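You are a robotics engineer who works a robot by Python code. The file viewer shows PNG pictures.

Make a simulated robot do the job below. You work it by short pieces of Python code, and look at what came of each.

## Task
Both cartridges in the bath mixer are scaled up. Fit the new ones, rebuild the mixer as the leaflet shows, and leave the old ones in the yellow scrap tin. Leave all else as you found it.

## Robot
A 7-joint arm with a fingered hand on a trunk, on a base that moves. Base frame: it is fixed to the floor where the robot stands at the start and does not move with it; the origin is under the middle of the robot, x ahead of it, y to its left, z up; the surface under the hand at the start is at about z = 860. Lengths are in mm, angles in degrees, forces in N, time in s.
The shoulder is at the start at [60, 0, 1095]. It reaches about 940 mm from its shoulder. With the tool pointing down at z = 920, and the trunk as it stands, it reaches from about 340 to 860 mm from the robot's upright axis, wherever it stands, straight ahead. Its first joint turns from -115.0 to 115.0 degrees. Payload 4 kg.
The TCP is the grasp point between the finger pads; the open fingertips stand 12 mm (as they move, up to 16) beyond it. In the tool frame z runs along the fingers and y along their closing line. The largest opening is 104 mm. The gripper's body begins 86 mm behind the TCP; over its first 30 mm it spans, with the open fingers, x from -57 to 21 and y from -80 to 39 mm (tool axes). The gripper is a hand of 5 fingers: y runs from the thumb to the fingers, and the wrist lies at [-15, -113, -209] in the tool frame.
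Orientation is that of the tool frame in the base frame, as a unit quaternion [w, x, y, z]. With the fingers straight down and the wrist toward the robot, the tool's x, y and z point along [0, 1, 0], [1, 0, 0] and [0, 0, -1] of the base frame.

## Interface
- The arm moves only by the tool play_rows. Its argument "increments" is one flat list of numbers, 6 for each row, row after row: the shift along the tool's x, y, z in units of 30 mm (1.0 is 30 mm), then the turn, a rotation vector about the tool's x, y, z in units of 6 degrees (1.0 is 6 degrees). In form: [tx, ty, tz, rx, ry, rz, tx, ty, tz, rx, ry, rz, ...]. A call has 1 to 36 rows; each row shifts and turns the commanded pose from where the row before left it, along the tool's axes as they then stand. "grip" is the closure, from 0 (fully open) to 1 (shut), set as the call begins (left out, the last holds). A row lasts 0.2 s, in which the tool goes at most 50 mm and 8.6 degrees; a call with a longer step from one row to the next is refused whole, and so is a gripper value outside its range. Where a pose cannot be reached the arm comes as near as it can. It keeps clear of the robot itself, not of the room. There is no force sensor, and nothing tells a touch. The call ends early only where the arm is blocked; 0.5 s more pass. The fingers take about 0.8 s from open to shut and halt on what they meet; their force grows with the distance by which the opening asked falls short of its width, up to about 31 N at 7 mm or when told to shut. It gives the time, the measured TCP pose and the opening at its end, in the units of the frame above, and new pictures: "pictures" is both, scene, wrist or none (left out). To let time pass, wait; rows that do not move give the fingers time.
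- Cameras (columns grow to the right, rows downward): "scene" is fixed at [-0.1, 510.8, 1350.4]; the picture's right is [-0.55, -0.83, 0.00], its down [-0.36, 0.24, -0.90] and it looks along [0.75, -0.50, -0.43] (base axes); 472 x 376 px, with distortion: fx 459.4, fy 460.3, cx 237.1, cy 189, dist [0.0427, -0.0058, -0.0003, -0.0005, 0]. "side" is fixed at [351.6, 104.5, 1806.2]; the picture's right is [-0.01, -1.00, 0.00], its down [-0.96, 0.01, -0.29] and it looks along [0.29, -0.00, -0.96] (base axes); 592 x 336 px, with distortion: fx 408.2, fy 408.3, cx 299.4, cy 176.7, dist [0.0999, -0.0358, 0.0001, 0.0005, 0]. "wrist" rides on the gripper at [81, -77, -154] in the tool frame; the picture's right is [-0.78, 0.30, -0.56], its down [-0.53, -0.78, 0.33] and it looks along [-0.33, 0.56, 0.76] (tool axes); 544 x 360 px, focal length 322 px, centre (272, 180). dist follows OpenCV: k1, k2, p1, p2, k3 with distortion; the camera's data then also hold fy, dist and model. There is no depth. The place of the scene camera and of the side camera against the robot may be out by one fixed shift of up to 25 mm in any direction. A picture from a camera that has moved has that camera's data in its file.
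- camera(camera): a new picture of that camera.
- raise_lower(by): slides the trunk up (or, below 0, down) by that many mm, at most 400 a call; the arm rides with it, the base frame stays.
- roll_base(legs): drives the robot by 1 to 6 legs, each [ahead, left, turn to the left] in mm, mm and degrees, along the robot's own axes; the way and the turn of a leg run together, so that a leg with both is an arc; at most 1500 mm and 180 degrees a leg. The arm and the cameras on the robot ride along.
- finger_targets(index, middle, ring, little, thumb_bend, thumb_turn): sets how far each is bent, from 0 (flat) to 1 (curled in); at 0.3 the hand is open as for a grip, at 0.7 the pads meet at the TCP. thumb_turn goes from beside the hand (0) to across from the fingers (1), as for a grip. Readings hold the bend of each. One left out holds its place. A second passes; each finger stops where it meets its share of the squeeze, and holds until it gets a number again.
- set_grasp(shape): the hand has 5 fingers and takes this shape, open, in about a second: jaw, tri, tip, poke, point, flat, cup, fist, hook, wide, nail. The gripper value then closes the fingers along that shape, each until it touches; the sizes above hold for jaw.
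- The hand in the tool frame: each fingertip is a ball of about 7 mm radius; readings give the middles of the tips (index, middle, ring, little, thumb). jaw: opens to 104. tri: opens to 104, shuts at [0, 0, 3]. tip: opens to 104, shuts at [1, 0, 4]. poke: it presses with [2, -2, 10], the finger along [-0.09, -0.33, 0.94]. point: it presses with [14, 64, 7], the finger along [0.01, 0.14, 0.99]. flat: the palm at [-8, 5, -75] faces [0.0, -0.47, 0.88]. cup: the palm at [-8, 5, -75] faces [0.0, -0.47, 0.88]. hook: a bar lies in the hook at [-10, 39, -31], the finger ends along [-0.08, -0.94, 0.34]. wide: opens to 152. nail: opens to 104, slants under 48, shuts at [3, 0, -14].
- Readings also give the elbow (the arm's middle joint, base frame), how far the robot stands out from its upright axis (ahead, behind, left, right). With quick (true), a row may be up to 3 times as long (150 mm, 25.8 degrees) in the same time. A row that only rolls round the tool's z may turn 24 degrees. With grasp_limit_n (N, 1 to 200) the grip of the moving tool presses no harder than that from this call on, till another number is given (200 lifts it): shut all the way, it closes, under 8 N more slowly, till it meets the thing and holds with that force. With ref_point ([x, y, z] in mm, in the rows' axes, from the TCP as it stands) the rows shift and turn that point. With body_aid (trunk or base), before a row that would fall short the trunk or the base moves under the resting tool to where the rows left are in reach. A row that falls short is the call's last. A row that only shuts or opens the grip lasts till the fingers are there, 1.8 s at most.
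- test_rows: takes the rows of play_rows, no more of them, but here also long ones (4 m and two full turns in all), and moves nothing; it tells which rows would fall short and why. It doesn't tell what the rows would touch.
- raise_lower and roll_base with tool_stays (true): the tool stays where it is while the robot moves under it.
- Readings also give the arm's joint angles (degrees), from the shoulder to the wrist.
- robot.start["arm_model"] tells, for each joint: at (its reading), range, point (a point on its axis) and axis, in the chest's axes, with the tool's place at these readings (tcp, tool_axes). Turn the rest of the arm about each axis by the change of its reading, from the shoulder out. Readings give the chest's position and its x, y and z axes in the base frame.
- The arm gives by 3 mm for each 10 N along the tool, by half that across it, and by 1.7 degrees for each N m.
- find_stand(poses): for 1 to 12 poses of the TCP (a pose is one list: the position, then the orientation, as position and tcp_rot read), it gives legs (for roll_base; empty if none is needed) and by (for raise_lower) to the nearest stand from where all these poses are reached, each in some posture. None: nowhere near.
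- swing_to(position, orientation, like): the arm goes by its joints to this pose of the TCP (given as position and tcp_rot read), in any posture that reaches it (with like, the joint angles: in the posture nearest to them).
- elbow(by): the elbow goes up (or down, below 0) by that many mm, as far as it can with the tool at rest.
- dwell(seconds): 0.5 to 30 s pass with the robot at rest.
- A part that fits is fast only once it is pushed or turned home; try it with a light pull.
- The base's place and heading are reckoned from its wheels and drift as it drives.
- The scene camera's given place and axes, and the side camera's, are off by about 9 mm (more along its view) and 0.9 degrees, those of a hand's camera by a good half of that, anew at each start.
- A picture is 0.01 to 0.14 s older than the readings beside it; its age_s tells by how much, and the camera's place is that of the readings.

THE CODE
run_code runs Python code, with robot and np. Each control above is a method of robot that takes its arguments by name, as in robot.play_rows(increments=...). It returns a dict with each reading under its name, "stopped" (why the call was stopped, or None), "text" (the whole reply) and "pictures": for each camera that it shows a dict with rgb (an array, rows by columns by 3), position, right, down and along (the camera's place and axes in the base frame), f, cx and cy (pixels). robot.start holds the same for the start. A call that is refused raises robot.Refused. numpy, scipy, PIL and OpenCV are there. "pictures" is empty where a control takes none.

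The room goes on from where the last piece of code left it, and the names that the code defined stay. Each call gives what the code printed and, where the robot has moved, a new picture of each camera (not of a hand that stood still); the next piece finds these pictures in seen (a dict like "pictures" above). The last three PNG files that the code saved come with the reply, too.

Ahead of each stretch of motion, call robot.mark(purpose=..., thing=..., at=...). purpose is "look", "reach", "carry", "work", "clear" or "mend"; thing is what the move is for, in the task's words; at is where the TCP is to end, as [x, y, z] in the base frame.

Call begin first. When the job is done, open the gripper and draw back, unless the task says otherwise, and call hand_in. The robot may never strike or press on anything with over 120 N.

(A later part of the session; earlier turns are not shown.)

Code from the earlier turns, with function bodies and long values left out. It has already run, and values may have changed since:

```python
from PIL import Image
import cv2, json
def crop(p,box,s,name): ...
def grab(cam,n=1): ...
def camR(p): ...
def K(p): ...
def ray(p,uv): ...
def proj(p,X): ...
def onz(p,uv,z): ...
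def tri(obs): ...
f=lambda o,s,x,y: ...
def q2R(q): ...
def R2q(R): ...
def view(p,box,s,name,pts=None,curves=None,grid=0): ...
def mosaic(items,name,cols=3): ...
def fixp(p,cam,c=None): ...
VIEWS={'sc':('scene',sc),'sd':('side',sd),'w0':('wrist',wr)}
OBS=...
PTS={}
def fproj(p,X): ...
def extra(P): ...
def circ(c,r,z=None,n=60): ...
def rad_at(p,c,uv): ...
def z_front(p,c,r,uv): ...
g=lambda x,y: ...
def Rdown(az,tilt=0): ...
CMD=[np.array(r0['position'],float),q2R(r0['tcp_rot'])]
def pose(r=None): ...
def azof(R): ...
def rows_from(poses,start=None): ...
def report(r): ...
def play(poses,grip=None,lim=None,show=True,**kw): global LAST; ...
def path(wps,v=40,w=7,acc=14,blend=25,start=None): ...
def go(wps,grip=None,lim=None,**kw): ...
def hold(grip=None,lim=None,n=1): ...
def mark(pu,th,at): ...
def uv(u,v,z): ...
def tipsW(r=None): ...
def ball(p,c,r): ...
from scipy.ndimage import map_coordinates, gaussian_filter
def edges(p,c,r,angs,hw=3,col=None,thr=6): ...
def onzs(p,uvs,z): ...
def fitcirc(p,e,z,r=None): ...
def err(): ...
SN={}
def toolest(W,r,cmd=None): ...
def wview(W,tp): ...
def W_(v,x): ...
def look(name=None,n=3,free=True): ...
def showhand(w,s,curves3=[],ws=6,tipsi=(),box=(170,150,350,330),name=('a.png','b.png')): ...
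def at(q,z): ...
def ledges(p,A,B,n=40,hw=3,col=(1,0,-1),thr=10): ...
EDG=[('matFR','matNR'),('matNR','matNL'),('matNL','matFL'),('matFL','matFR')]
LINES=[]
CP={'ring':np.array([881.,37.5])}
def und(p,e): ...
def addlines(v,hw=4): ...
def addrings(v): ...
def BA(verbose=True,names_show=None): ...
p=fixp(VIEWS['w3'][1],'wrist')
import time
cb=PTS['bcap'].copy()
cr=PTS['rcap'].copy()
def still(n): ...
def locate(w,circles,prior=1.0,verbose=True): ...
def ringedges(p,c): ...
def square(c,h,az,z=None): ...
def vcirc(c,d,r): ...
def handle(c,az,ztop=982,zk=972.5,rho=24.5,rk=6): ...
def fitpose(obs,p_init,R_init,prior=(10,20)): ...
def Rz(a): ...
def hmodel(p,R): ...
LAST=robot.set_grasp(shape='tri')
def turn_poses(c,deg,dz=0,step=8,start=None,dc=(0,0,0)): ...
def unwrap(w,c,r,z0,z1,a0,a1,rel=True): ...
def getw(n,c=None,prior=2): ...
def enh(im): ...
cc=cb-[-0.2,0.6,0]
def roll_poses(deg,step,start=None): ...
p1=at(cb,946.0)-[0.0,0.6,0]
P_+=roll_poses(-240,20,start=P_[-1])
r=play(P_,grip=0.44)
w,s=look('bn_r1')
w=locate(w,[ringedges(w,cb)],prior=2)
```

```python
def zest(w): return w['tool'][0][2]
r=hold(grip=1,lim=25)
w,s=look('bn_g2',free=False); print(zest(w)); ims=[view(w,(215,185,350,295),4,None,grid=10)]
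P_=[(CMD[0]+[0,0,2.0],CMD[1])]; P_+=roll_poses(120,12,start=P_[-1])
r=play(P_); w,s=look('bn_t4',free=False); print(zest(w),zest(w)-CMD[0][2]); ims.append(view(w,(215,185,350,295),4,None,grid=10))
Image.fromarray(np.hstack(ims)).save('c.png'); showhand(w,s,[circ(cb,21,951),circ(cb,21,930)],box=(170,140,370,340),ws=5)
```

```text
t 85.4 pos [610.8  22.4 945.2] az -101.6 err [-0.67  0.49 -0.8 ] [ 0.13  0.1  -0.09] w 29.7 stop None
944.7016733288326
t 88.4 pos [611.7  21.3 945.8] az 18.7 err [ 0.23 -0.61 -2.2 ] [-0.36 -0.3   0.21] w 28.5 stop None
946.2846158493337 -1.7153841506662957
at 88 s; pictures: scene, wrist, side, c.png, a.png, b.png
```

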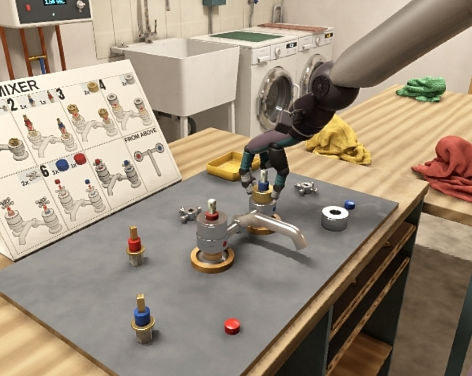

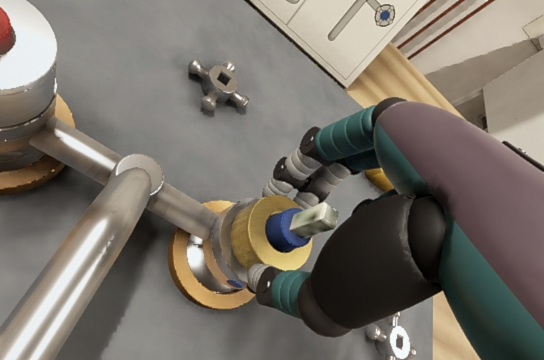

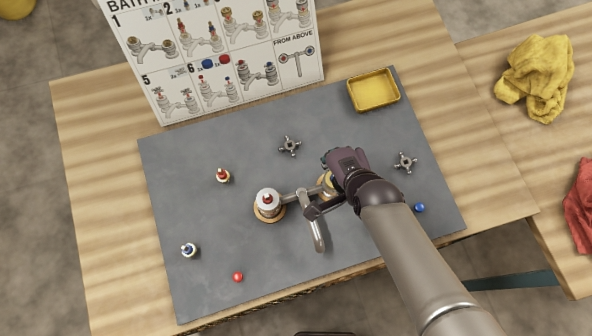

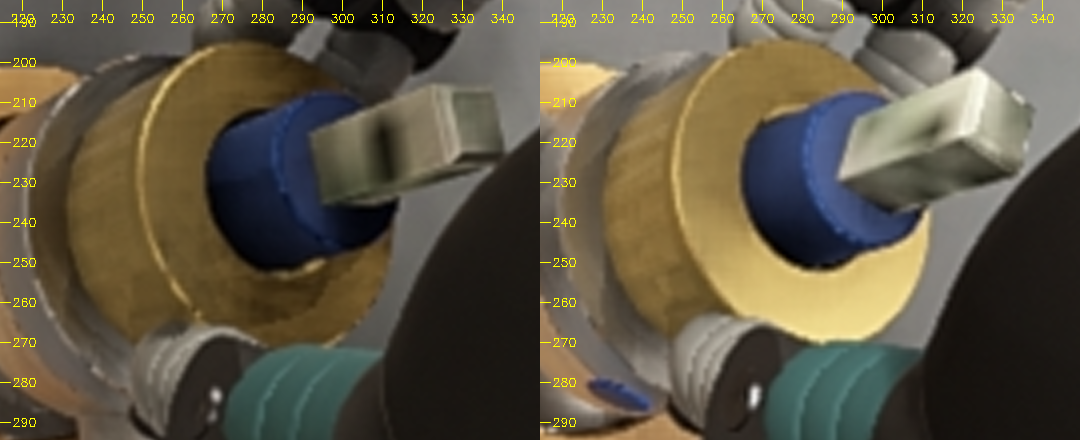

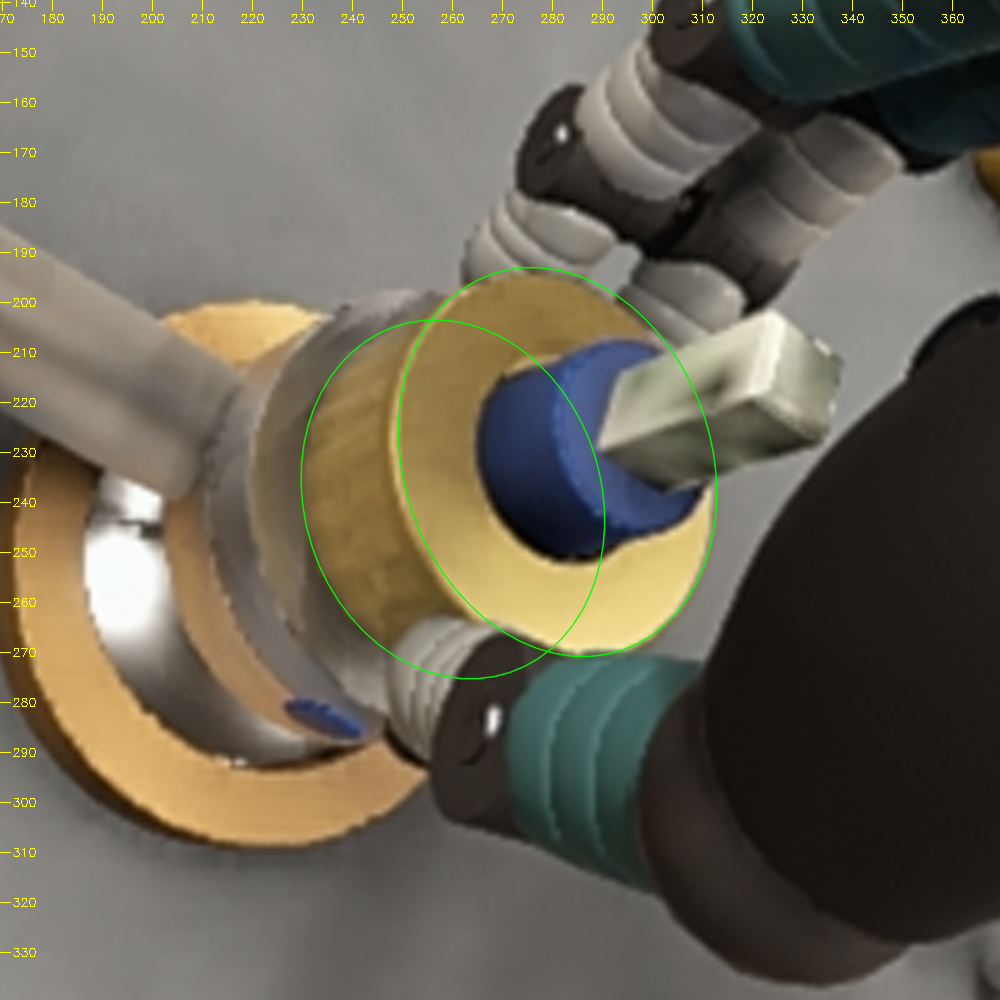

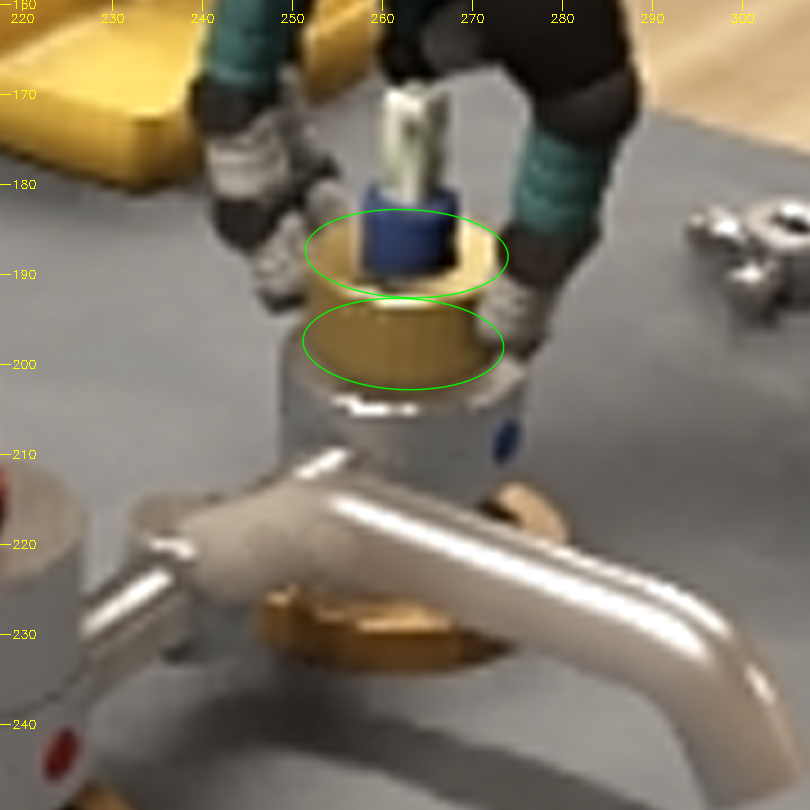

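```python
P_=[(CMD[0]+[-0.3,0.4,1.5],CMD[1])]; P_+=roll_poses(120,12,start=P_[-1])
r=play(P_); w,s=look('bn_t5',free=False); print(zest(w),zest(w)-CMD[0][2]); ims.append(view(w,(215,185,350,295),4,None,grid=10))
Image.fromarray(np.hstack(ims)).save('c.png'); showhand(w,s,[circ(cb,21,951),circ(cb,21,930)],box=(170,140,370,340),ws=5)
```

```text
t 91.5 pos [611.2  22.9 947.9] az 138.4 err [ 0.03  0.59 -1.6 ] [ 0.2  -0.16 -0.09] w 29.1 stop None
947.4223817753314 -2.0776182246686403
at 91 s; pictures: scene, wrist, side, c.png, a.png, b.png
```

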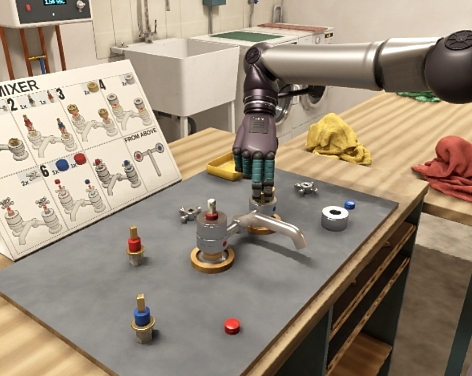

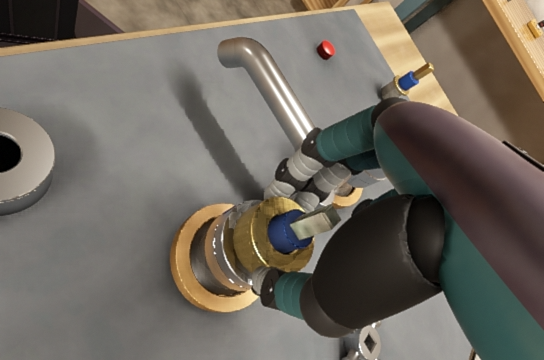

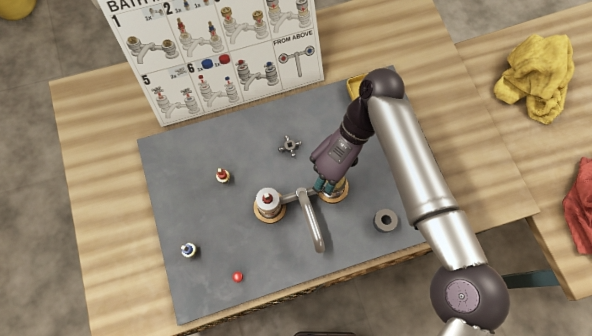

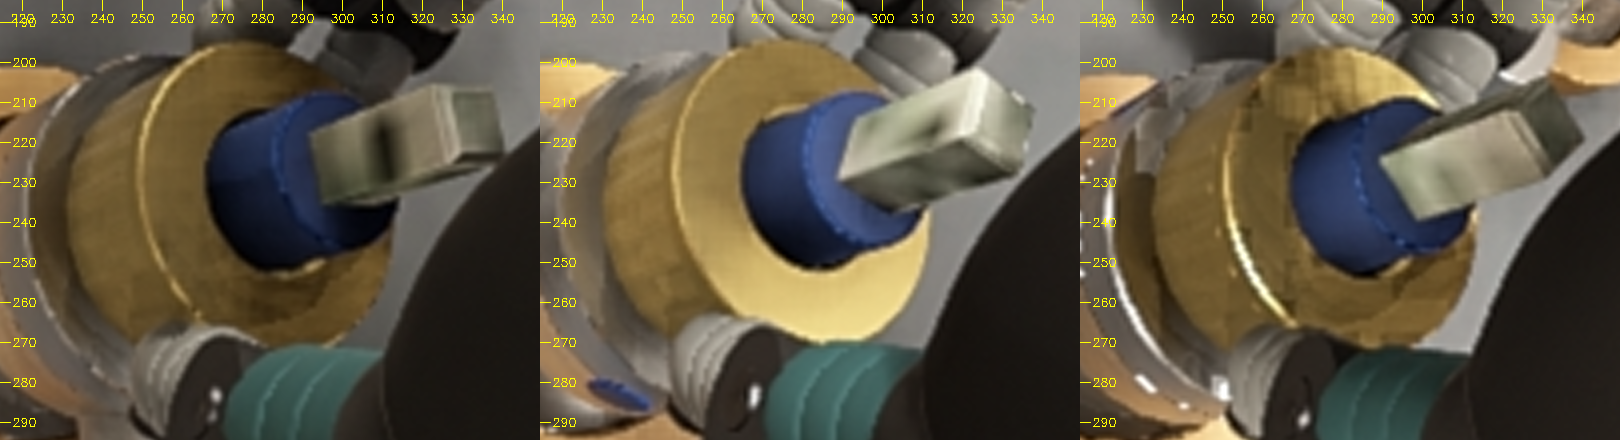

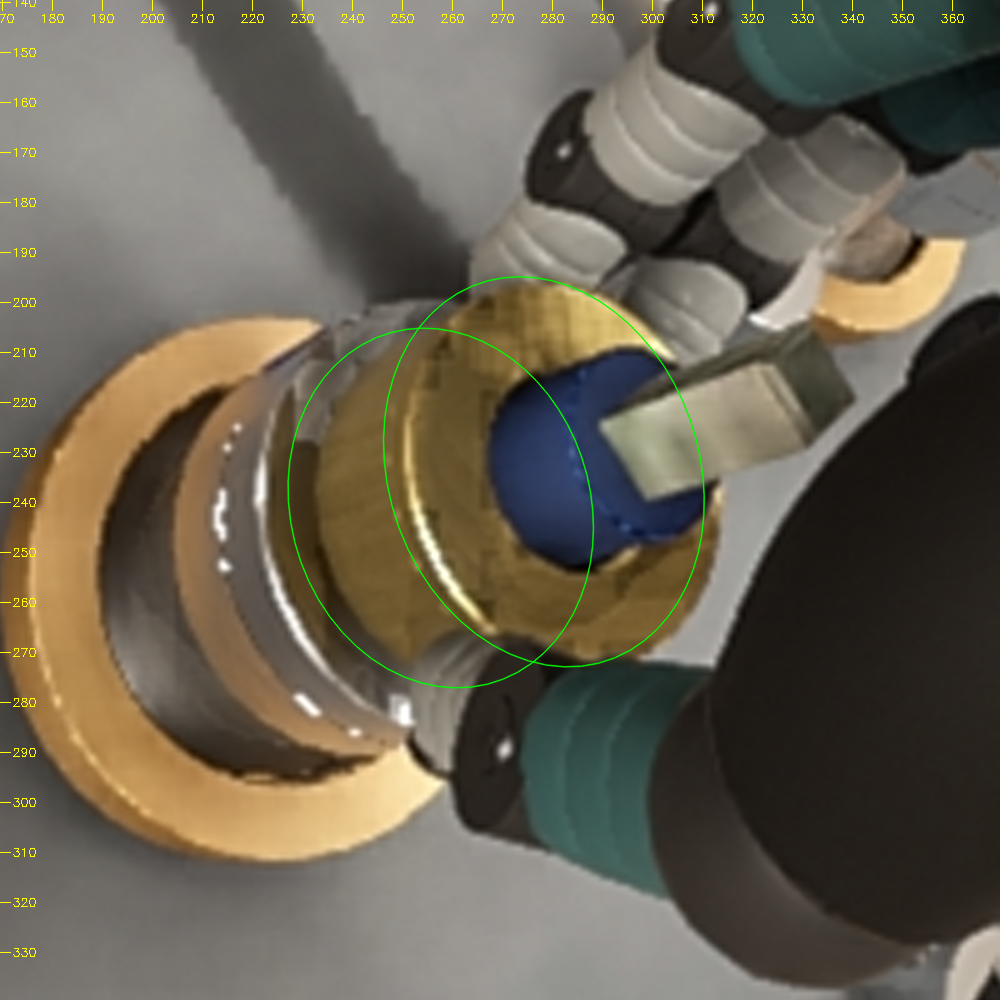

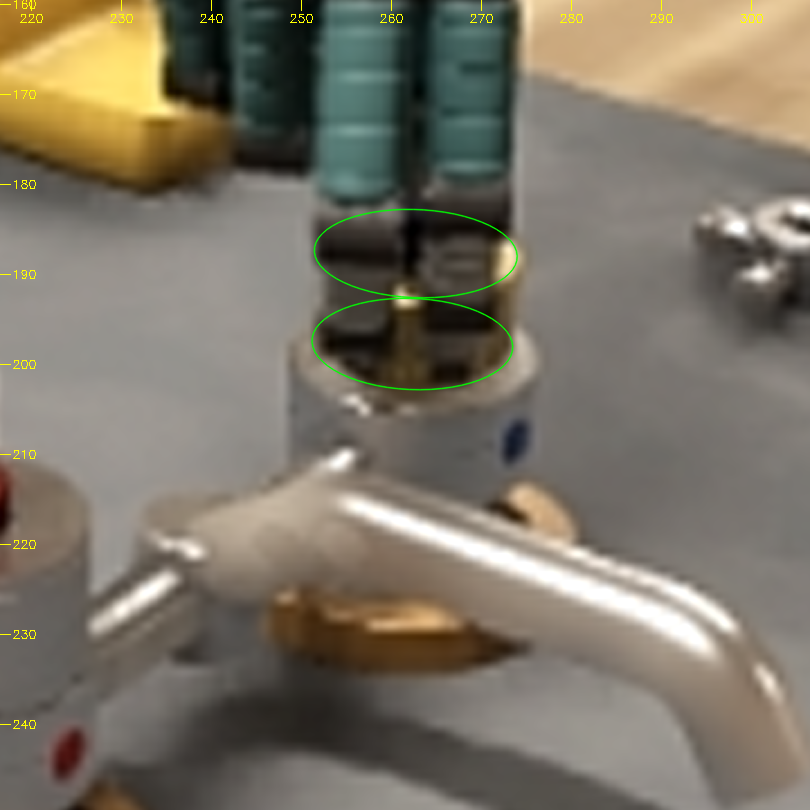

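```python
def reg(a,b,box,mode=cv2.MOTION_TRANSLATION,init=(0,0)):
    x0,y0,x1,y1=box
    A=cv2.cvtColor(np.asarray(a['rgb']),cv2.COLOR_RGB2GRAY).astype(np.float32);B=cv2.cvtColor(np.asarray(b['rgb']),cv2.COLOR_RGB2GRAY).astype(np.float32)
    M=np.array([[1,0,x0+init[0]],[0,1,y0+init[1]]],np.float32)
    cc_,M=cv2.findTransformECC(A[y0:y1,x0:x1],B,M,mode,(3,100,1e-5),None,3); return M[:,2]-[x0,y0],round(cc_,3)
for n1,n2 in [('bn_t3','bn_t5'),('bn_t1','bn_t4')]:
    a,b=SN[n1][0],SN[n2][0]
    for nm,box in [('ring',(168,230,200,300)),('bodyrim',(212,225,230,275)),('nutedge',(245,220,262,262)),('hole',(262,222,280,256)),('spindle',(296,204,340,236)),('collar',(278,214,298,246))]:
        try: print(n1,n2,nm,reg(a,b,box,init=(-2,-2)))
        except Exception as e: print(nm,'fail')
Image.fromarray(np.vstack([np.hstack([view(SN[n][0],(205,190,345,295),5,None,grid=10) for n in pr]) for pr in [('bn_t3','bn_t5'),('bn_t1','bn_t4')]])).save('a.png')
Image.fromarray(np.hstack([view(SN[n][1],(245,175,280,215),10,None,grid=10) for n in ['bs_rel','bn_t1','bn_r1','bn_t4']])).save('b.png')
```

```text
bn_t3 bn_t5 ring (array([-1.61, -1.88]), 0.993)
bn_t3 bn_t5 bodyrim (array([-1.88, -1.45]), 0.942)
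bn_t3 bn_t5 nutedge (array([-0.74, -1.77]), 0.972)
bn_t3 bn_t5 hole (array([-0.83, -1.95]), 0.922)
bn_t3 bn_t5 spindle (array([-1.08, -1.22]), 0.895)
bn_t3 bn_t5 collar (array([-2.15, -1.55]), 0.98)
bn_t1 bn_t4 ring (array([-3.87, -3.03]), 0.995)
bn_t1 bn_t4 bodyrim (array([-4.16, -2.59]), 0.978)
bn_t1 bn_t4 nutedge (array([-3.7 , -2.85]), 0.977)
bn_t1 bn_t4 hole (array([-3.55, -2.67]), 0.998)
bn_t1 bn_t4 spindle (array([-4.59, -2.52]), 0.907)
bn_t1 bn_t4 collar (array([-5.08, -2.57]), 0.992)
at 91 s; pictures: a.png, b.png
```

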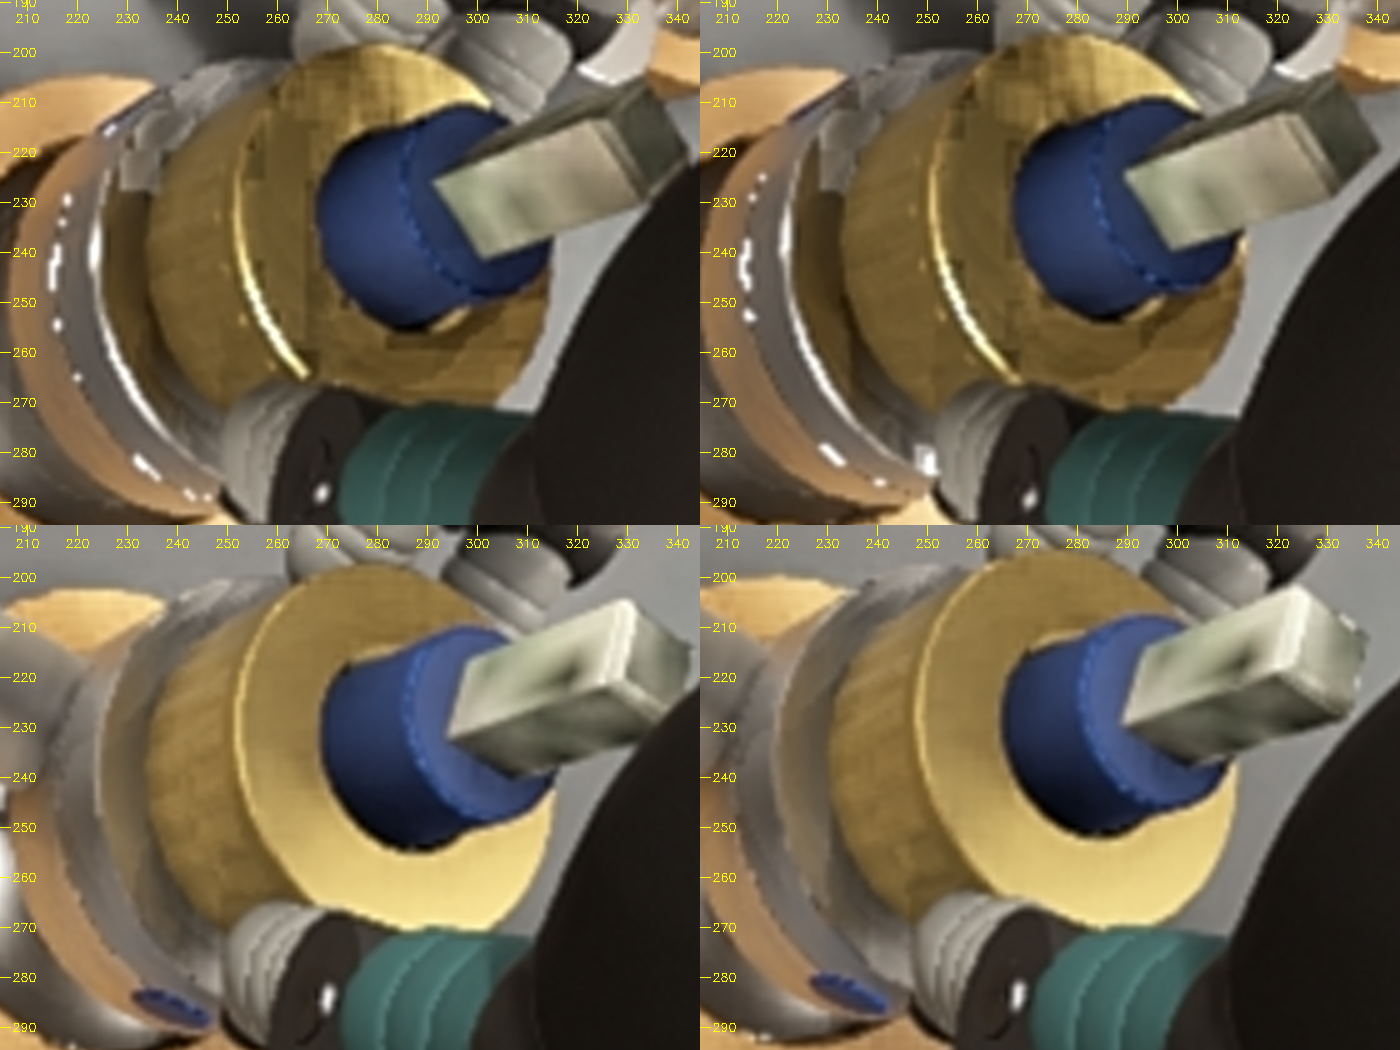

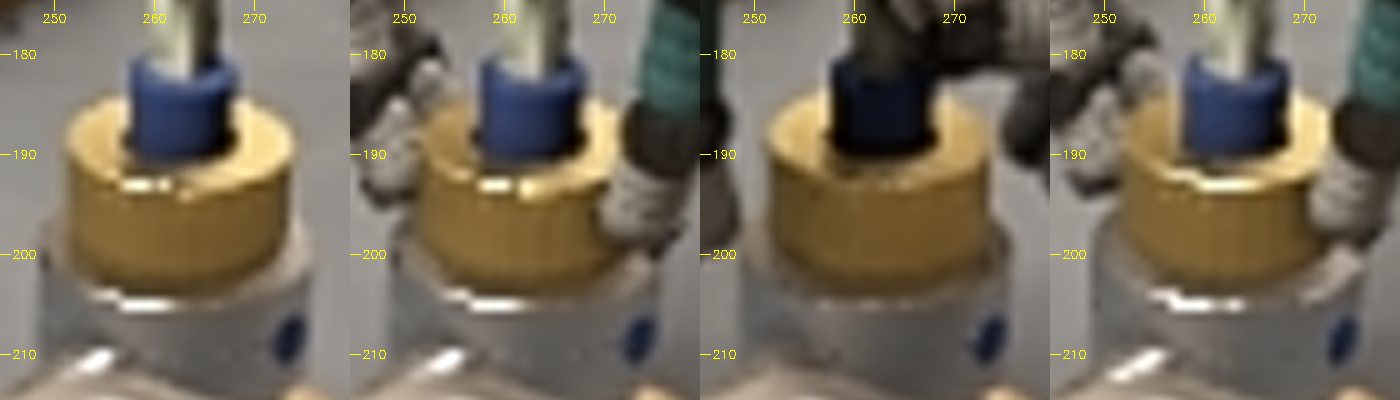

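```python
import datetime; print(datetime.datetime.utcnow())
def ring3(p,c,hw=3.5):
    az=np.degrees(np.arctan2(*(at(c,883)-p['position'])[[1,0]]))
    zt,ro=CP['ring'];
    eo=np.vstack([edges(p,at(c,zt),ro,az+np.arange(-88,88,4),hw=hw,col=(1,0,-1),thr=35)])
    ei=edges(p,at(c,zt),RIN,az+np.arange(110,250,4),hw=hw,col=(-1,0,1),thr=30)
    return eo,ei
RIN=27.7
ims=[]
for n,c in [('bn_pre',cb),('bn_t2',cb),('bn_t3',cb),('bn_r1',cb),('bs_pre',cb),('rh_pre',cr)]:
    p=getw(n); eo,ei=ring3(p,c); print(n,len(eo),len(ei),fitcirc(p,ei,883))
    ims.append(view(p,(160,190,280,325),4,None,pts=np.vstack([eo,ei])))
Image.fromarray(np.vstack([np.hstack(ims[:3]),np.hstack(ims[3:])])).save('a.png')
p=getw('bn_t3')
mosaic([(p,tuple(np.round(fproj(p,PTS['bct'])[0])),15,12,fproj(p,PTS['bct'])),(p,tuple(np.round(fproj(p,PTS['matNL'])[0])),15,12,fproj(p,PTS['matNL']))]+
 [(q,tuple(np.round(fproj(q,PTS['rct'])[0])),15,12,fproj(q,PTS['rct'])) for q in [getw(n) for n in ['rh_pre','rh_up','w4','rcap_up']]]+
 [(q,tuple(np.round(fproj(q,PTS[k])[0])),15,12,fproj(q,PTS[k])) for q,k in [(getw('bn_r1'),'matNR'),(getw('rh_down'),'lfR'),(getw('bs_pre'),'lfR')]],'b.png')
```

```text
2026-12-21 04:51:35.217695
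Traceback (most recent call last):
  File "code43", line 12, in <module>
    p=getw(n); eo,ei=ring3(p,c); print(n,len(eo),len(ei),fitcirc(p,ei,883))
                                                         ~~~~~~~^^^^^^^^^^
  File "code10", line 24, in fitcirc
    X=onzs(p,e,z)[:,:2]; c0=X.mean(0)
      ~~~~^^^^^^^
  File "code10", line 20, in onzs
    x=cv2.undistortPoints(np.asarray(uvs,float).reshape(-1,1,2),K(p),d)[:,0]
      ~~~~~~~~~~~~~~~~~~~^^^^^^^^^^^^^^^^^^^^^^^^^^^^^^^^^^^^^^^^^^^^^^
cv2.error: OpenCV(4.12.0) /io/opencv/modules/calib3d/src/undistort.dispatch.cpp:347: error: (-215:Assertion failed) CV_IS_MAT(_src) && CV_IS_MAT(_dst) && (_src->rows == 1 || _src->cols == 1) && (_dst->rows == 1 || _dst->cols == 1) && _src->cols + _src->rows - 1 == _dst->rows + _dst->cols - 1 && (CV_MAT_TYPE(_src->type) == CV_32FC2 || CV_MAT_TYPE(_src->type) == CV_64FC2) && (CV_MAT_TYPE(_dst->type) == CV_32FC2 || CV_MAT_TYPE(_dst->type) == CV_64FC2) in function 'cvUndistortPointsInternal'
at 91 s; pictures: none, as the robot has not moved
```

```python
LST=[('bn_t3','bct'),('bn_t3','matNL'),('bn_t5','bct'),('rh_pre','rct'),('rh_up','rct'),('w4','rct'),('rcap_up','rct'),('bn_r1','matNR'),('rh_down','lfRi'),('bs_pre','lfRi'),('bs_pre','lfblue'),('bn_t2','lfred')]
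it=[]
for n,k in LST:
    q=getw(n); u_=fproj(q,PTS[k]); it.append((q,tuple(np.round(u_[0])),12,12,u_)); print(n,k,u_)
mosaic(it,'b.png',4)
ims=[]
for n in ['bn_t3','bn_r1','bn_t2','rh_up','rcap_down','bs_down']:
    p=getw(n); e=np.vstack([ledges(p,PTS[a],PTS[b],hw=4) for a,b in EDG])
    ims.append(view(p,(0,0,544,360),1.2,None,pts=e if len(e) else None))
Image.fromarray(np.vstack([np.hstack(ims[:2]),np.hstack(ims[2:4]),np.hstack(ims[4:])])).save('a.png')
```

```text
bn_t3 bct [[431.62  64.1 ]]
bn_t3 matNL [[354.5    6.96]]
bn_t5 bct [[429.3   64.76]]
rh_pre rct [[ 54.71 112.66]]
rh_up rct [[ 49.2  142.65]]
w4 rct [[194.15  81.24]]
rcap_up rct [[180.94 101.26]]
bn_r1 matNR [[328.84  43.23]]
rh_down lfRi [[317.93  32.08]]
bs_pre lfRi [[346.87  78.36]]
bs_pre lfblue [[386.6  13.4]]
bn_t2 lfred [[470.56 146.34]]
at 91 s; pictures: b.png, a.png
```

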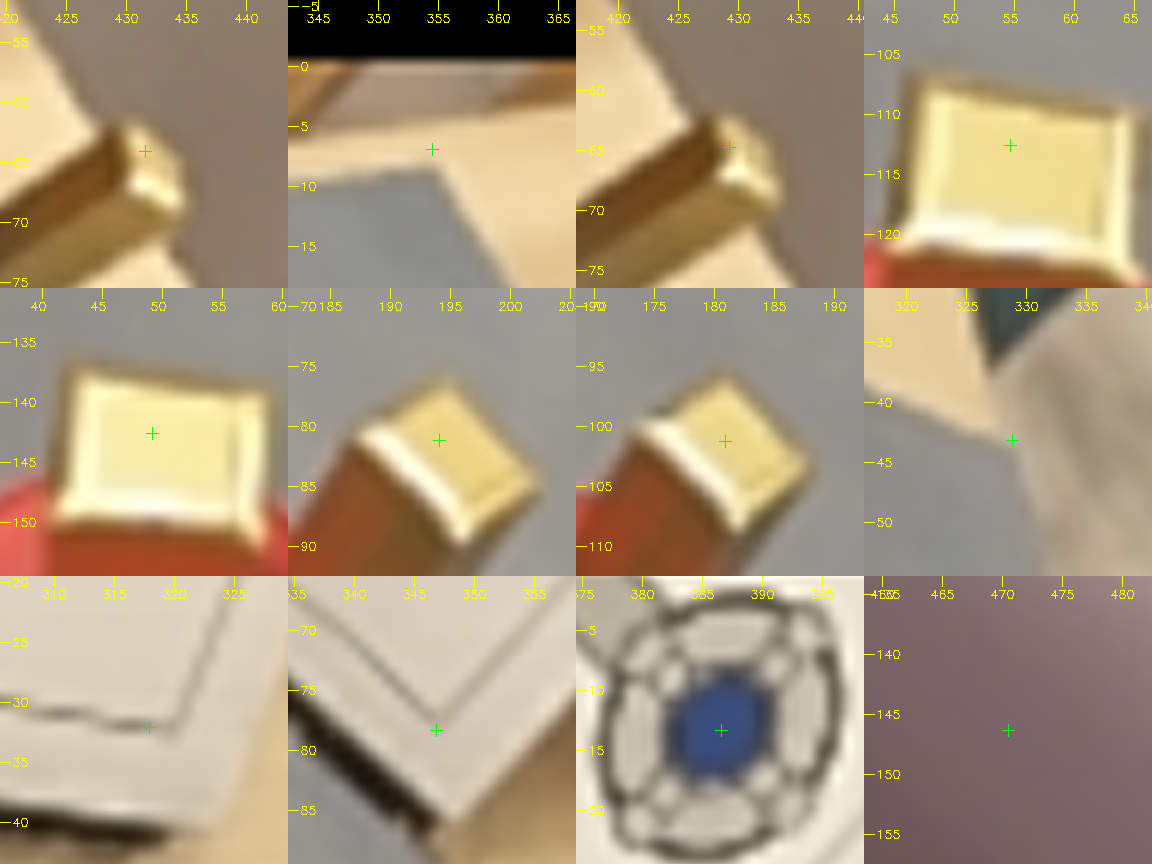

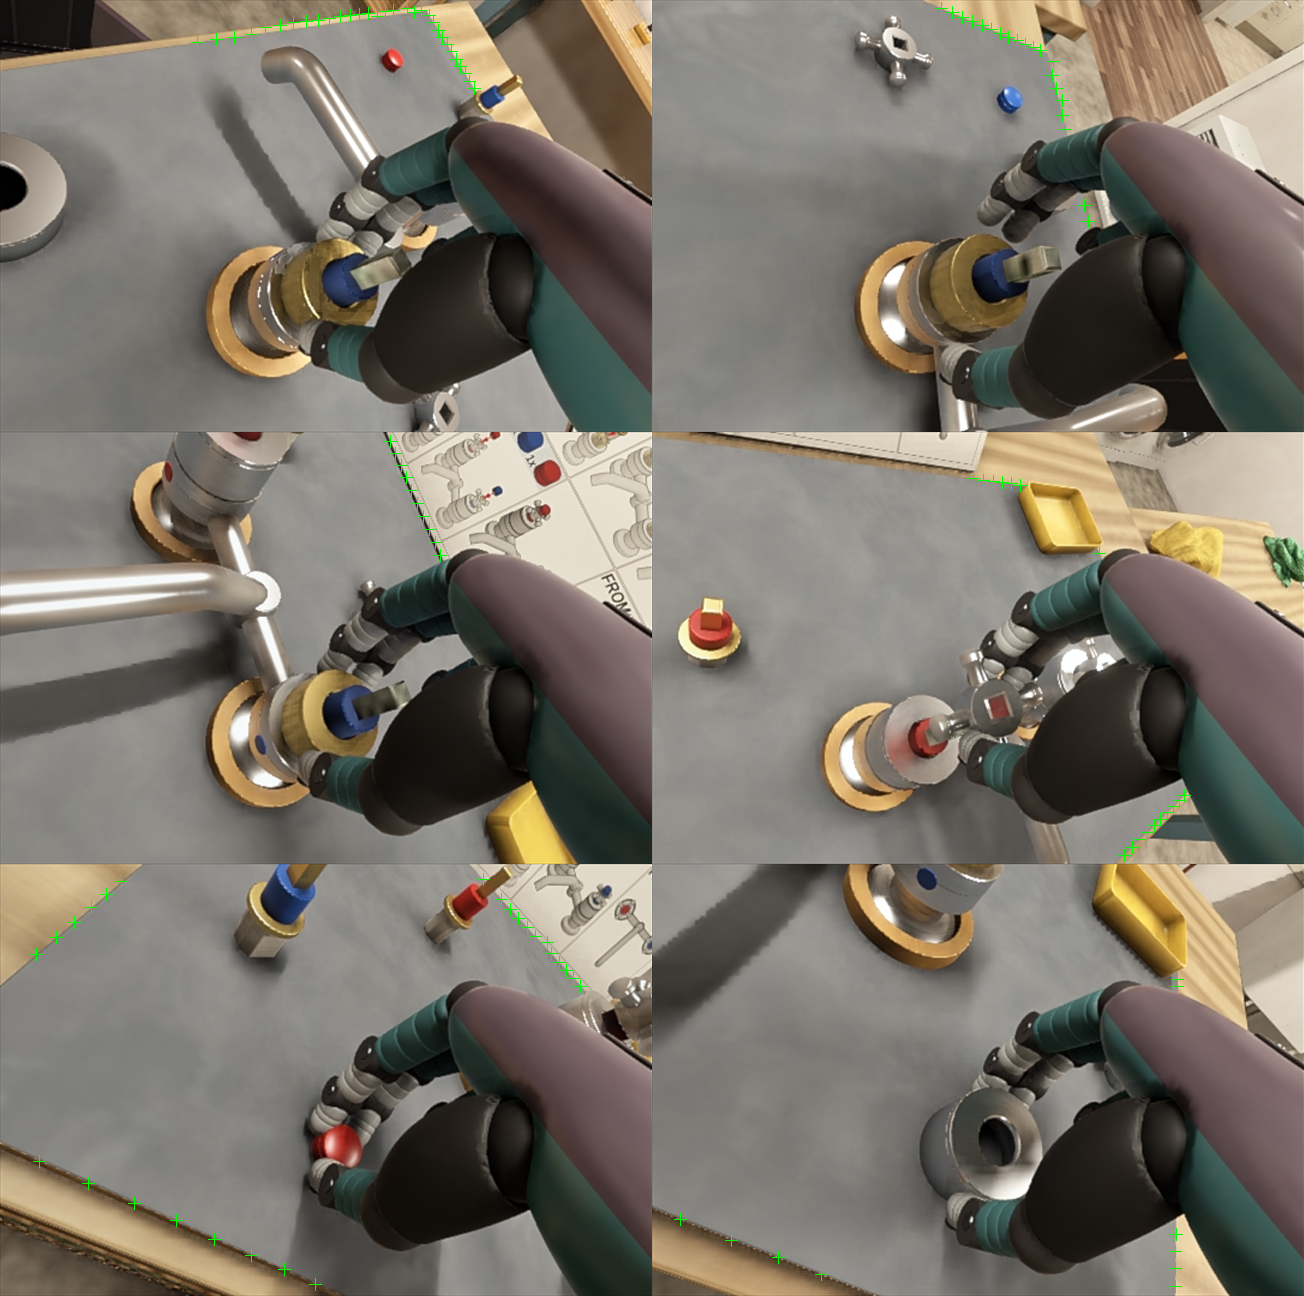

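```python
for k in ['w4','w5','w6']: VIEWS.pop(k,None)
for n in ['bn_t3','bn_t5','bn_r1','bn_t2','rh_pre','rh_up','w4','rcap_up','rcap_down','rh_down','bs_pre','bs_down','bn_pre']: VIEWS[n]=('wrist',SN[n][0])
OBS['bct'].update({'bn_t3':(432.3,65.3),'bn_t5':(430.8,65.6)});OBS['matNL']['bn_t3']=(355,8.2)
OBS['rct'].update({'rh_pre':(55.6,114.3),'rh_up':(50.2,143.4),'w4':(195.2,82.3),'rcap_up':(181.2,102),'rcap_down':(423.7,5.7)})
OBS['matNR']['bn_r1']=(328.8,43.8);OBS['lfRi'].update({'rh_down':(320,32.4),'bs_pre':(346.9,77.8)});OBS['lfblue']['bs_pre']=(386.3,13.3)
OBS['lfR'].update({'rh_down':(323.5,40.2),'bs_pre':(348.1,86.6)})
for n in ['bn_t3','bn_t5','bn_r1','rh_up','rcap_down','bs_down']: addlines(n)
LINES=[l for l in LINES if (l[2],l[3])!=('matFL','matFR')]
OBS['bring']={};OBS['rring']={};PTS['bring']=at(cb,883);PTS['rring']=at(cr,883)
CIRCS=[]
for n in ['w0','w1','w2','w2b','bn_t3','bn_t5','bn_r1','bn_t2','rh_pre','rh_up','w4','rcap_up','bs_pre','bn_pre']:
    p=fixp(VIEWS[n][1],'wrist')
    for k,c in (('bring',cb),('rring',cr)):
        if (at(c,883)-p['position'])@p['along']<50: continue
        eo,_=ring3(p,c)
        if len(eo)>=8: CIRCS.append((n,und(p,eo),k,'ring')); print(n,k,len(eo),end='; ')
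_extra0=extra
def extra(P):
    return _extra0(P)+[(P['bring'][2]-883),(P['rring'][2]-883),(np.linalg.norm((P['bring']-P['rring'])[:2])-150)/0.5]+list((P['bring']-P['bcap'])[:2]/0.5)+list((P['rring']-P['rcap'])[:2]/0.5)
t=time.time();V=BA(names_show=['bcap','rcap','bring','rring','rct','bct','matFR','matNR','tabFR']);print(time.time()-t)
```

```text
cost 107.66762914630948
scene [-3.4  19.31 21.72  0.33 -1.72 -0.28] [2.1  1.78 1.78 0.12 0.14 0.08]
side [ 9.54  3.63 18.08 -0.16  0.3   0.6 ] [3.3  3.83 1.86 0.23 0.19 0.13]
wrist [-2.05  5.96 12.    0.27 -0.14 -0.53] [0.45 0.49 0.82 0.1  0.09 0.11]
w0 [0.07 0.21 0.08 0.03 0.01 0.03]; w1 [-0.16 -0.19 -0.15 -0.    0.01  0.02]; w2 [ 0.14  0.01  0.11 -0.01  0.01 -0.  ]; T [ 0.  0. -0.  0. -0. -0.]; w3 [-0.03  0.12  0.04  0.03 -0.03 -0.05]; w2b [-0.15 -0.02  0.06 -0.01  0.03 -0.01]; bn_t3 [ 0.03 -0.08 -0.03 -0.03 -0.02  0.02]; bn_t5 [ 0.03  0.1   0.34  0.09 -0.02  0.  ]; bn_r1 [-0.06 -0.19 -0.07 -0.04  0.02 -0.02]; bn_t2 [-0.  0.  0. -0. -0. -0.]; rh_pre [ 0.1  -0.3   0.   -0.02 -0.01 -0.02]; rh_up [-0.04  0.02  0.34 -0.04  0.03  0.01]; w4 [-0.22 -0.06 -0.07 -0.01  0.03  0.01]; rcap_up [ 0.05  0.05  0.03  0.01 -0.01  0.  ]; rcap_down [-0.02  0.12 -0.4  -0.01 -0.02 -0.  ]; rh_down [-0.24  0.07  0.07  0.01  0.04  0.01]; bs_pre [ 0.14  0.   -0.08 -0.01 -0.03 -0.01]; bs_down [-0.09  0.15 -0.08  0.01  0.   -0.01]; bn_pre [-0. -0. -0. -0.  0.  0.]; 
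bcap [611.06  23.   993.21] [0.64 0.46 0.83]
rcap [564.38 165.15 993.17] [0.79 0.66 0.86]
rct [631.98 272.75 941.11] [0.7  0.54 0.74]
bct [466.34 335.71 941.17] [0.92 0.95 0.72]
matFR [ 937.24 -136.99  871.73] [1.31 0.97 0.76]
matNR [ 520.5  -275.32  871.79] [0.73 0.93 0.76]
tabFR [1203.69 -231.34  859.9 ] [3.93 1.82 1.73]
bring [611.1   22.88 883.  ] [0.8  0.62 1.  ]
rring [564.34 165.27 883.  ] [0.93 0.7  1.  ]
{'ring': array([898.29,   7.17])}
  res matNL bn_t3 [-0.97 -1.82]
  res known T [ 1.29 -0.11]
  res known T [0.99 0.73]
  res known T [ 0.13 -0.95]
  res known T [0.31 1.94]
  res known T [-0.33  1.38]
  res known T [-0.22 -1.93]
  res matNRmatNL bn_t3 [-1.73  1.92]
  res matNRmatNL bn_t5 [-1.09  1.3 ]
41.10145092010498
at 91 s; pictures: none, as the robot has not moved
```

```python
CP['ring']=np.array([883.6,37.2])
def ringedges(p,c,hw=3):
    q=at(c,CP['ring'][0]); az=np.degrees(np.arctan2(*(q-p['position'])[[1,0]]))
    an=az+np.r_[np.arange(-100,-20,3),np.arange(20,100,3)]
    e=edges(p,q,CP['ring'][1],an,hw=hw,col=(1,0,-1),thr=18)
    if len(e):   # keep points that have wood inside and board outside
        im=np.asarray(p['rgb'],float); c2=fproj(p,q)[0]; d=(e-c2);d/=np.linalg.norm(d,axis=1)[:,None]
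        g=lambda u:np.stack([map_coordinates(im[...,k],[u[:,1],u[:,0]],order=1) for k in range(3)],1)
        a,b=g(e-2.5*d),g(e+2.5*d); e=e[(a[:,0]-a[:,2]>60)&(abs(b[:,0]-b[:,2])<22)&(b.mean(1)>60)]
        # refine on brightness, which is sharper than colour
        X=onzs(p,e,q[2]) if len(e) else np.zeros((0,3)); out=[]
        for x in X:
            e2=edges(p,q,np.linalg.norm(x[:2]-q[:2]),[np.degrees(np.arctan2(x[1]-q[1],x[0]-q[0]))],hw=1.2,col=(1,0.3,-0.3),thr=12)
            out+=list(e2)
        e=np.array(out).reshape(-1,2)
    return (e,q,CP['ring'][1])
CIRCS=[];ims=[]
for n in ['w0','w1','w2','w2b','bn_t3','bn_t5','bn_r1','bn_t2','rh_pre','rh_up','w4','rcap_up','bs_pre','bn_pre']:
    p=fixp(VIEWS[n][1],'wrist'); al=[]
    for k,c in (('bring',cb),('rring',cr)):
        if (at(c,883)-p['position'])@p['along']<50: continue
        eo=ringedges(p,c)[0]
        if len(eo)>=8: CIRCS.append((n,und(p,eo),k,'ring')); print(n,k,len(eo),end='; '); al.append(eo)
    if n in ['bn_t3','bn_r1','bn_t2','rh_pre','w4','bs_pre']: ims.append(view(p,(150,190,270,325),4,None,pts=np.vstack(al)))
Image.fromarray(np.vstack([np.hstack(ims[:3]),np.hstack(ims[3:])])).save('a.png')
LINES=[l for l in LINES if not(l[0] in('bn_t3','bn_t5') and l[2]=='matNR')]
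t=time.time();V=BA(names_show=['bcap','rcap','bring','rring','rct','bct','matFR','matNR','tabFR']);print(time.time()-t)
```

```text
w0 bring 15; w1 bring 27; w1 rring 12; w2 bring 25; w2 rring 13; w2b bring 27; w2b rring 13; bn_t3 bring 18; bn_t3 rring 8; bn_t5 bring 14; bn_t5 rring 16; bn_r1 bring 14; bn_t2 bring 10; bn_t2 rring 27; rh_pre rring 17; rh_up rring 26; w4 rring 17; rcap_up rring 13; bs_pre bring 23; bs_pre rring 11; bn_pre bring 13; cost 81.1055247265185
scene [-2.74 19.9  20.8   0.3  -1.64 -0.29] [1.93 1.73 1.53 0.11 0.13 0.08]
side [ 9.01  4.93 17.5  -0.25  0.31  0.61] [3.2  3.69 1.66 0.22 0.19 0.12]
wrist [-2.24  5.53 11.55  0.23 -0.12 -0.53] [0.4  0.39 0.57 0.08 0.08 0.09]
w0 [ 0.15  0.24  0.25  0.04 -0.01  0.03]; w1 [-0.12 -0.08  0.01 -0.01 -0.01  0.04]; w2 [ 0.06  0.01 -0.03  0.    0.01 -0.01]; T [ 0.  0. -0.  0. -0. -0.]; w3 [-0.    0.15  0.04  0.04 -0.04 -0.05]; w2b [-0.49 -0.05 -0.23 -0.01  0.04  0.05]; bn_t3 [-0.12 -0.45 -0.39 -0.07  0.02  0.01]; bn_t5 [-0.5  -0.64 -0.05 -0.03  0.06 -0.04]; bn_r1 [-0.03 -0.13  0.3   0.03  0.03 -0.02]; bn_t2 [-0.01 -0.22 -0.15 -0.03  0.01 -0.01]; rh_pre [ 0.01 -0.25  0.03 -0.03 -0.   -0.01]; rh_up [-0.14  0.02  0.29 -0.04  0.03  0.02]; w4 [-0.16 -0.28  0.29 -0.04  0.01 -0.01]; rcap_up [ 0.21  0.03 -0.    0.01 -0.03 -0.  ]; rcap_down [ 0.08 -0.11 -0.18 -0.01 -0.03 -0.02]; rh_down [-0.4   0.12  0.11  0.03  0.06  0.02]; bs_pre [ 0.15  0.14 -0.08 -0.   -0.04  0.01]; bs_down [-0.04 -0.07  0.08  0.    0.01 -0.01]; bn_pre [-0.23 -0.68  0.01 -0.07  0.03 -0.02]; 
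bcap [611.29  23.48 993.12] [0.41 0.33 0.68]
rcap [564.34 165.71 993.1 ] [0.47 0.49 0.71]
rct [632.24 273.42 941.49] [0.6  0.45 0.69]
bct [464.63 336.1  941.54] [0.79 0.83 0.67]
matFR [ 938.02 -136.51  871.57] [1.25 0.87 0.74]
matNR [ 520.83 -275.24  871.61] [0.66 0.85 0.73]
tabFR [1205.17 -230.78  859.89] [3.87 1.7  1.71]
bring [611.61  23.47 883.  ] [0.28 0.27 1.  ]
rring [564.27 165.8  883.  ] [0.35 0.36 1.  ]
{'ring': array([884.26,  36.85])}
  res known T [1.66 0.8 ]
  res known T [0.21 0.91]
  res known T [1.26 1.56]
  res known T [-0.38  1.12]
  res known T [0.85 2.69]
  res known T [0.11 2.26]
  res known T [ 0.16 -1.09]
  res known T [1.42 0.85]
51.31568241119385
at 91 s; pictures: a.png
```

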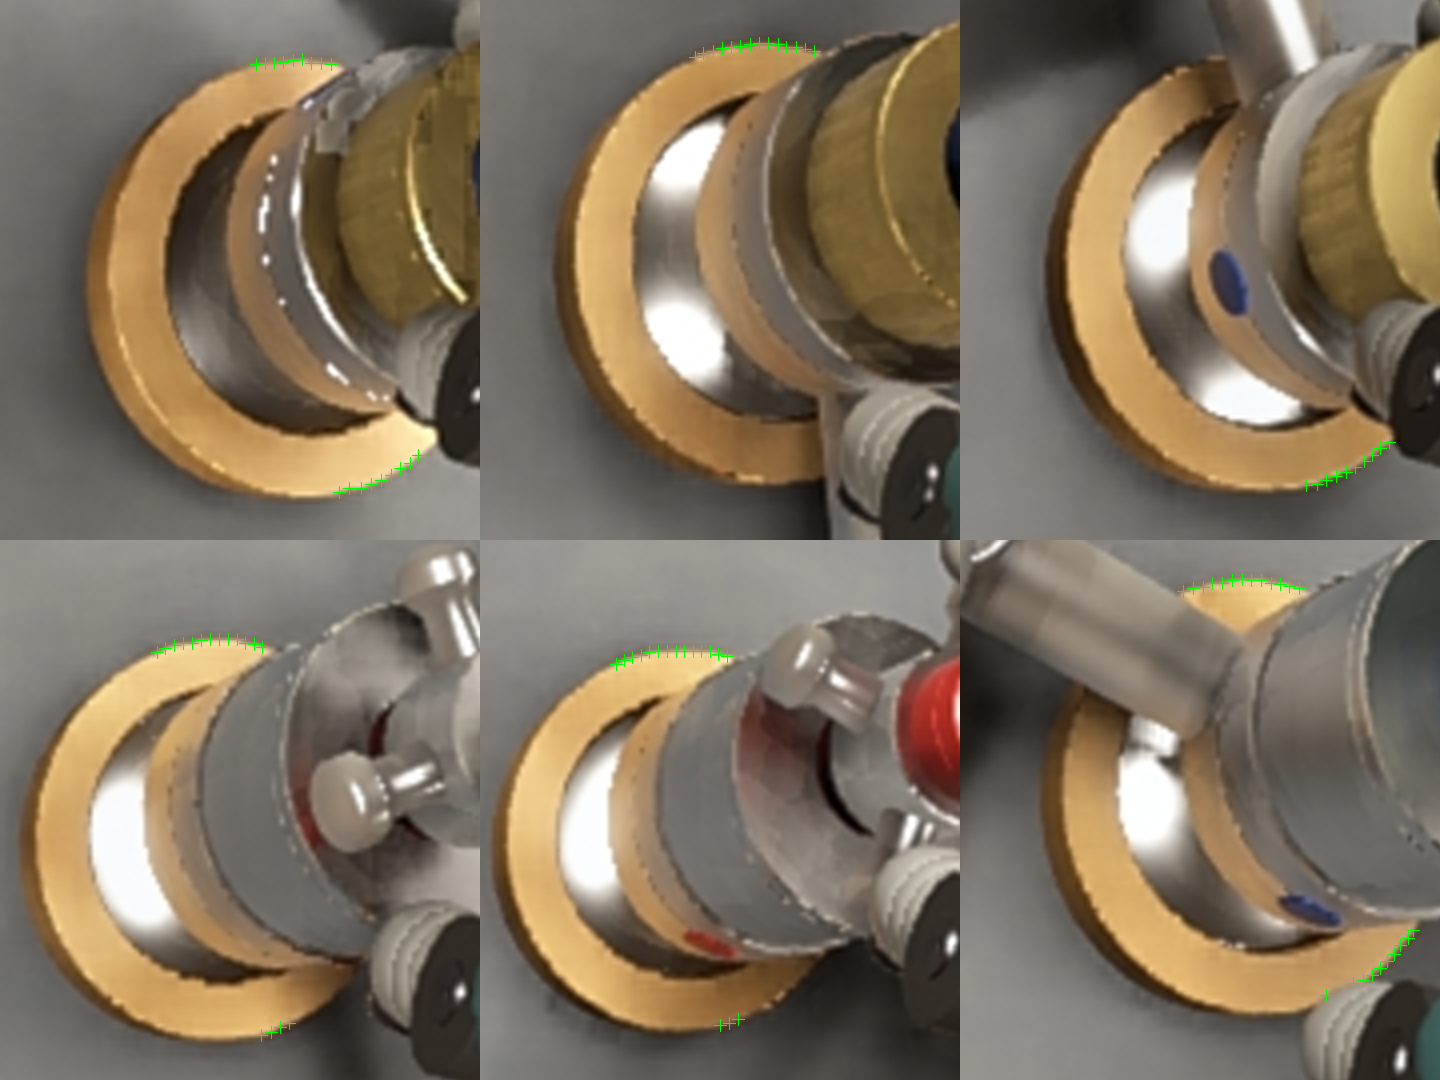

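```python
cb=np.array([611.5,23.4,993.1]);cr=np.array([564.3,165.7,993.1]); ZM=871.7
def regrip(c,z,back,step=20,op=0.44):
    p1=at(c,z); P_=[(p1,CMD[1])]*3; P_+=roll_poses(back,step,start=P_[-1]); return play(P_,grip=op)
def stroke(deg,dz=0,step=12,dxy=(0,0),**kw):
    P_=[(CMD[0]+[dxy[0],dxy[1],dz],CMD[1])] if (dz or dxy!=(0,0)) else []
    P_+=roll_poses(deg,step,start=P_[-1] if P_ else None); return play(P_,**kw)
def tile(w): return view(w,(215,185,350,295),4,None,grid=10)
cB=cb+[0.2,-0.6,0]
mark('work','blue brass nut',at(cB,947))
regrip(cB,947.3,-240)
hold(grip=1,lim=25)
w,s=look('bn_g3',free=False); print(zest(w)); ims=[tile(w)]
stroke(150,dz=3.2); w,s=look('bn_t6',free=False); print(zest(w),zest(w)-CMD[0][2]); ims.append(tile(w))
Image.fromarray(np.hstack(ims)).save('c.png'); showhand(w,s,[circ(cb,21,952.5),circ(cb,21,931.5)],box=(170,140,370,340),ws=5)
```

```text
t 95.6 pos [611.   23.1 946.7] az -101.7 err [-0.7  0.3 -0.6] [-0.1   0.13 -0.21] w 57.6 stop None
t 97.2 pos [610.8  23.5 946.5] az -101.7 err [-0.9  0.7 -0.8] [-0.1   0.13 -0.21] w 36.0 stop None
946.2826867368656
t 100.8 pos [610.9  21.5 949.1] az 48.5 err [-0.8 -1.3 -1.4] [ 0.39 -0.27  0.03] w 30.0 stop None
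949.2398538991856 -1.2601461008143815
at 101 s; pictures: scene, wrist, side, c.png, a.png, b.png
```

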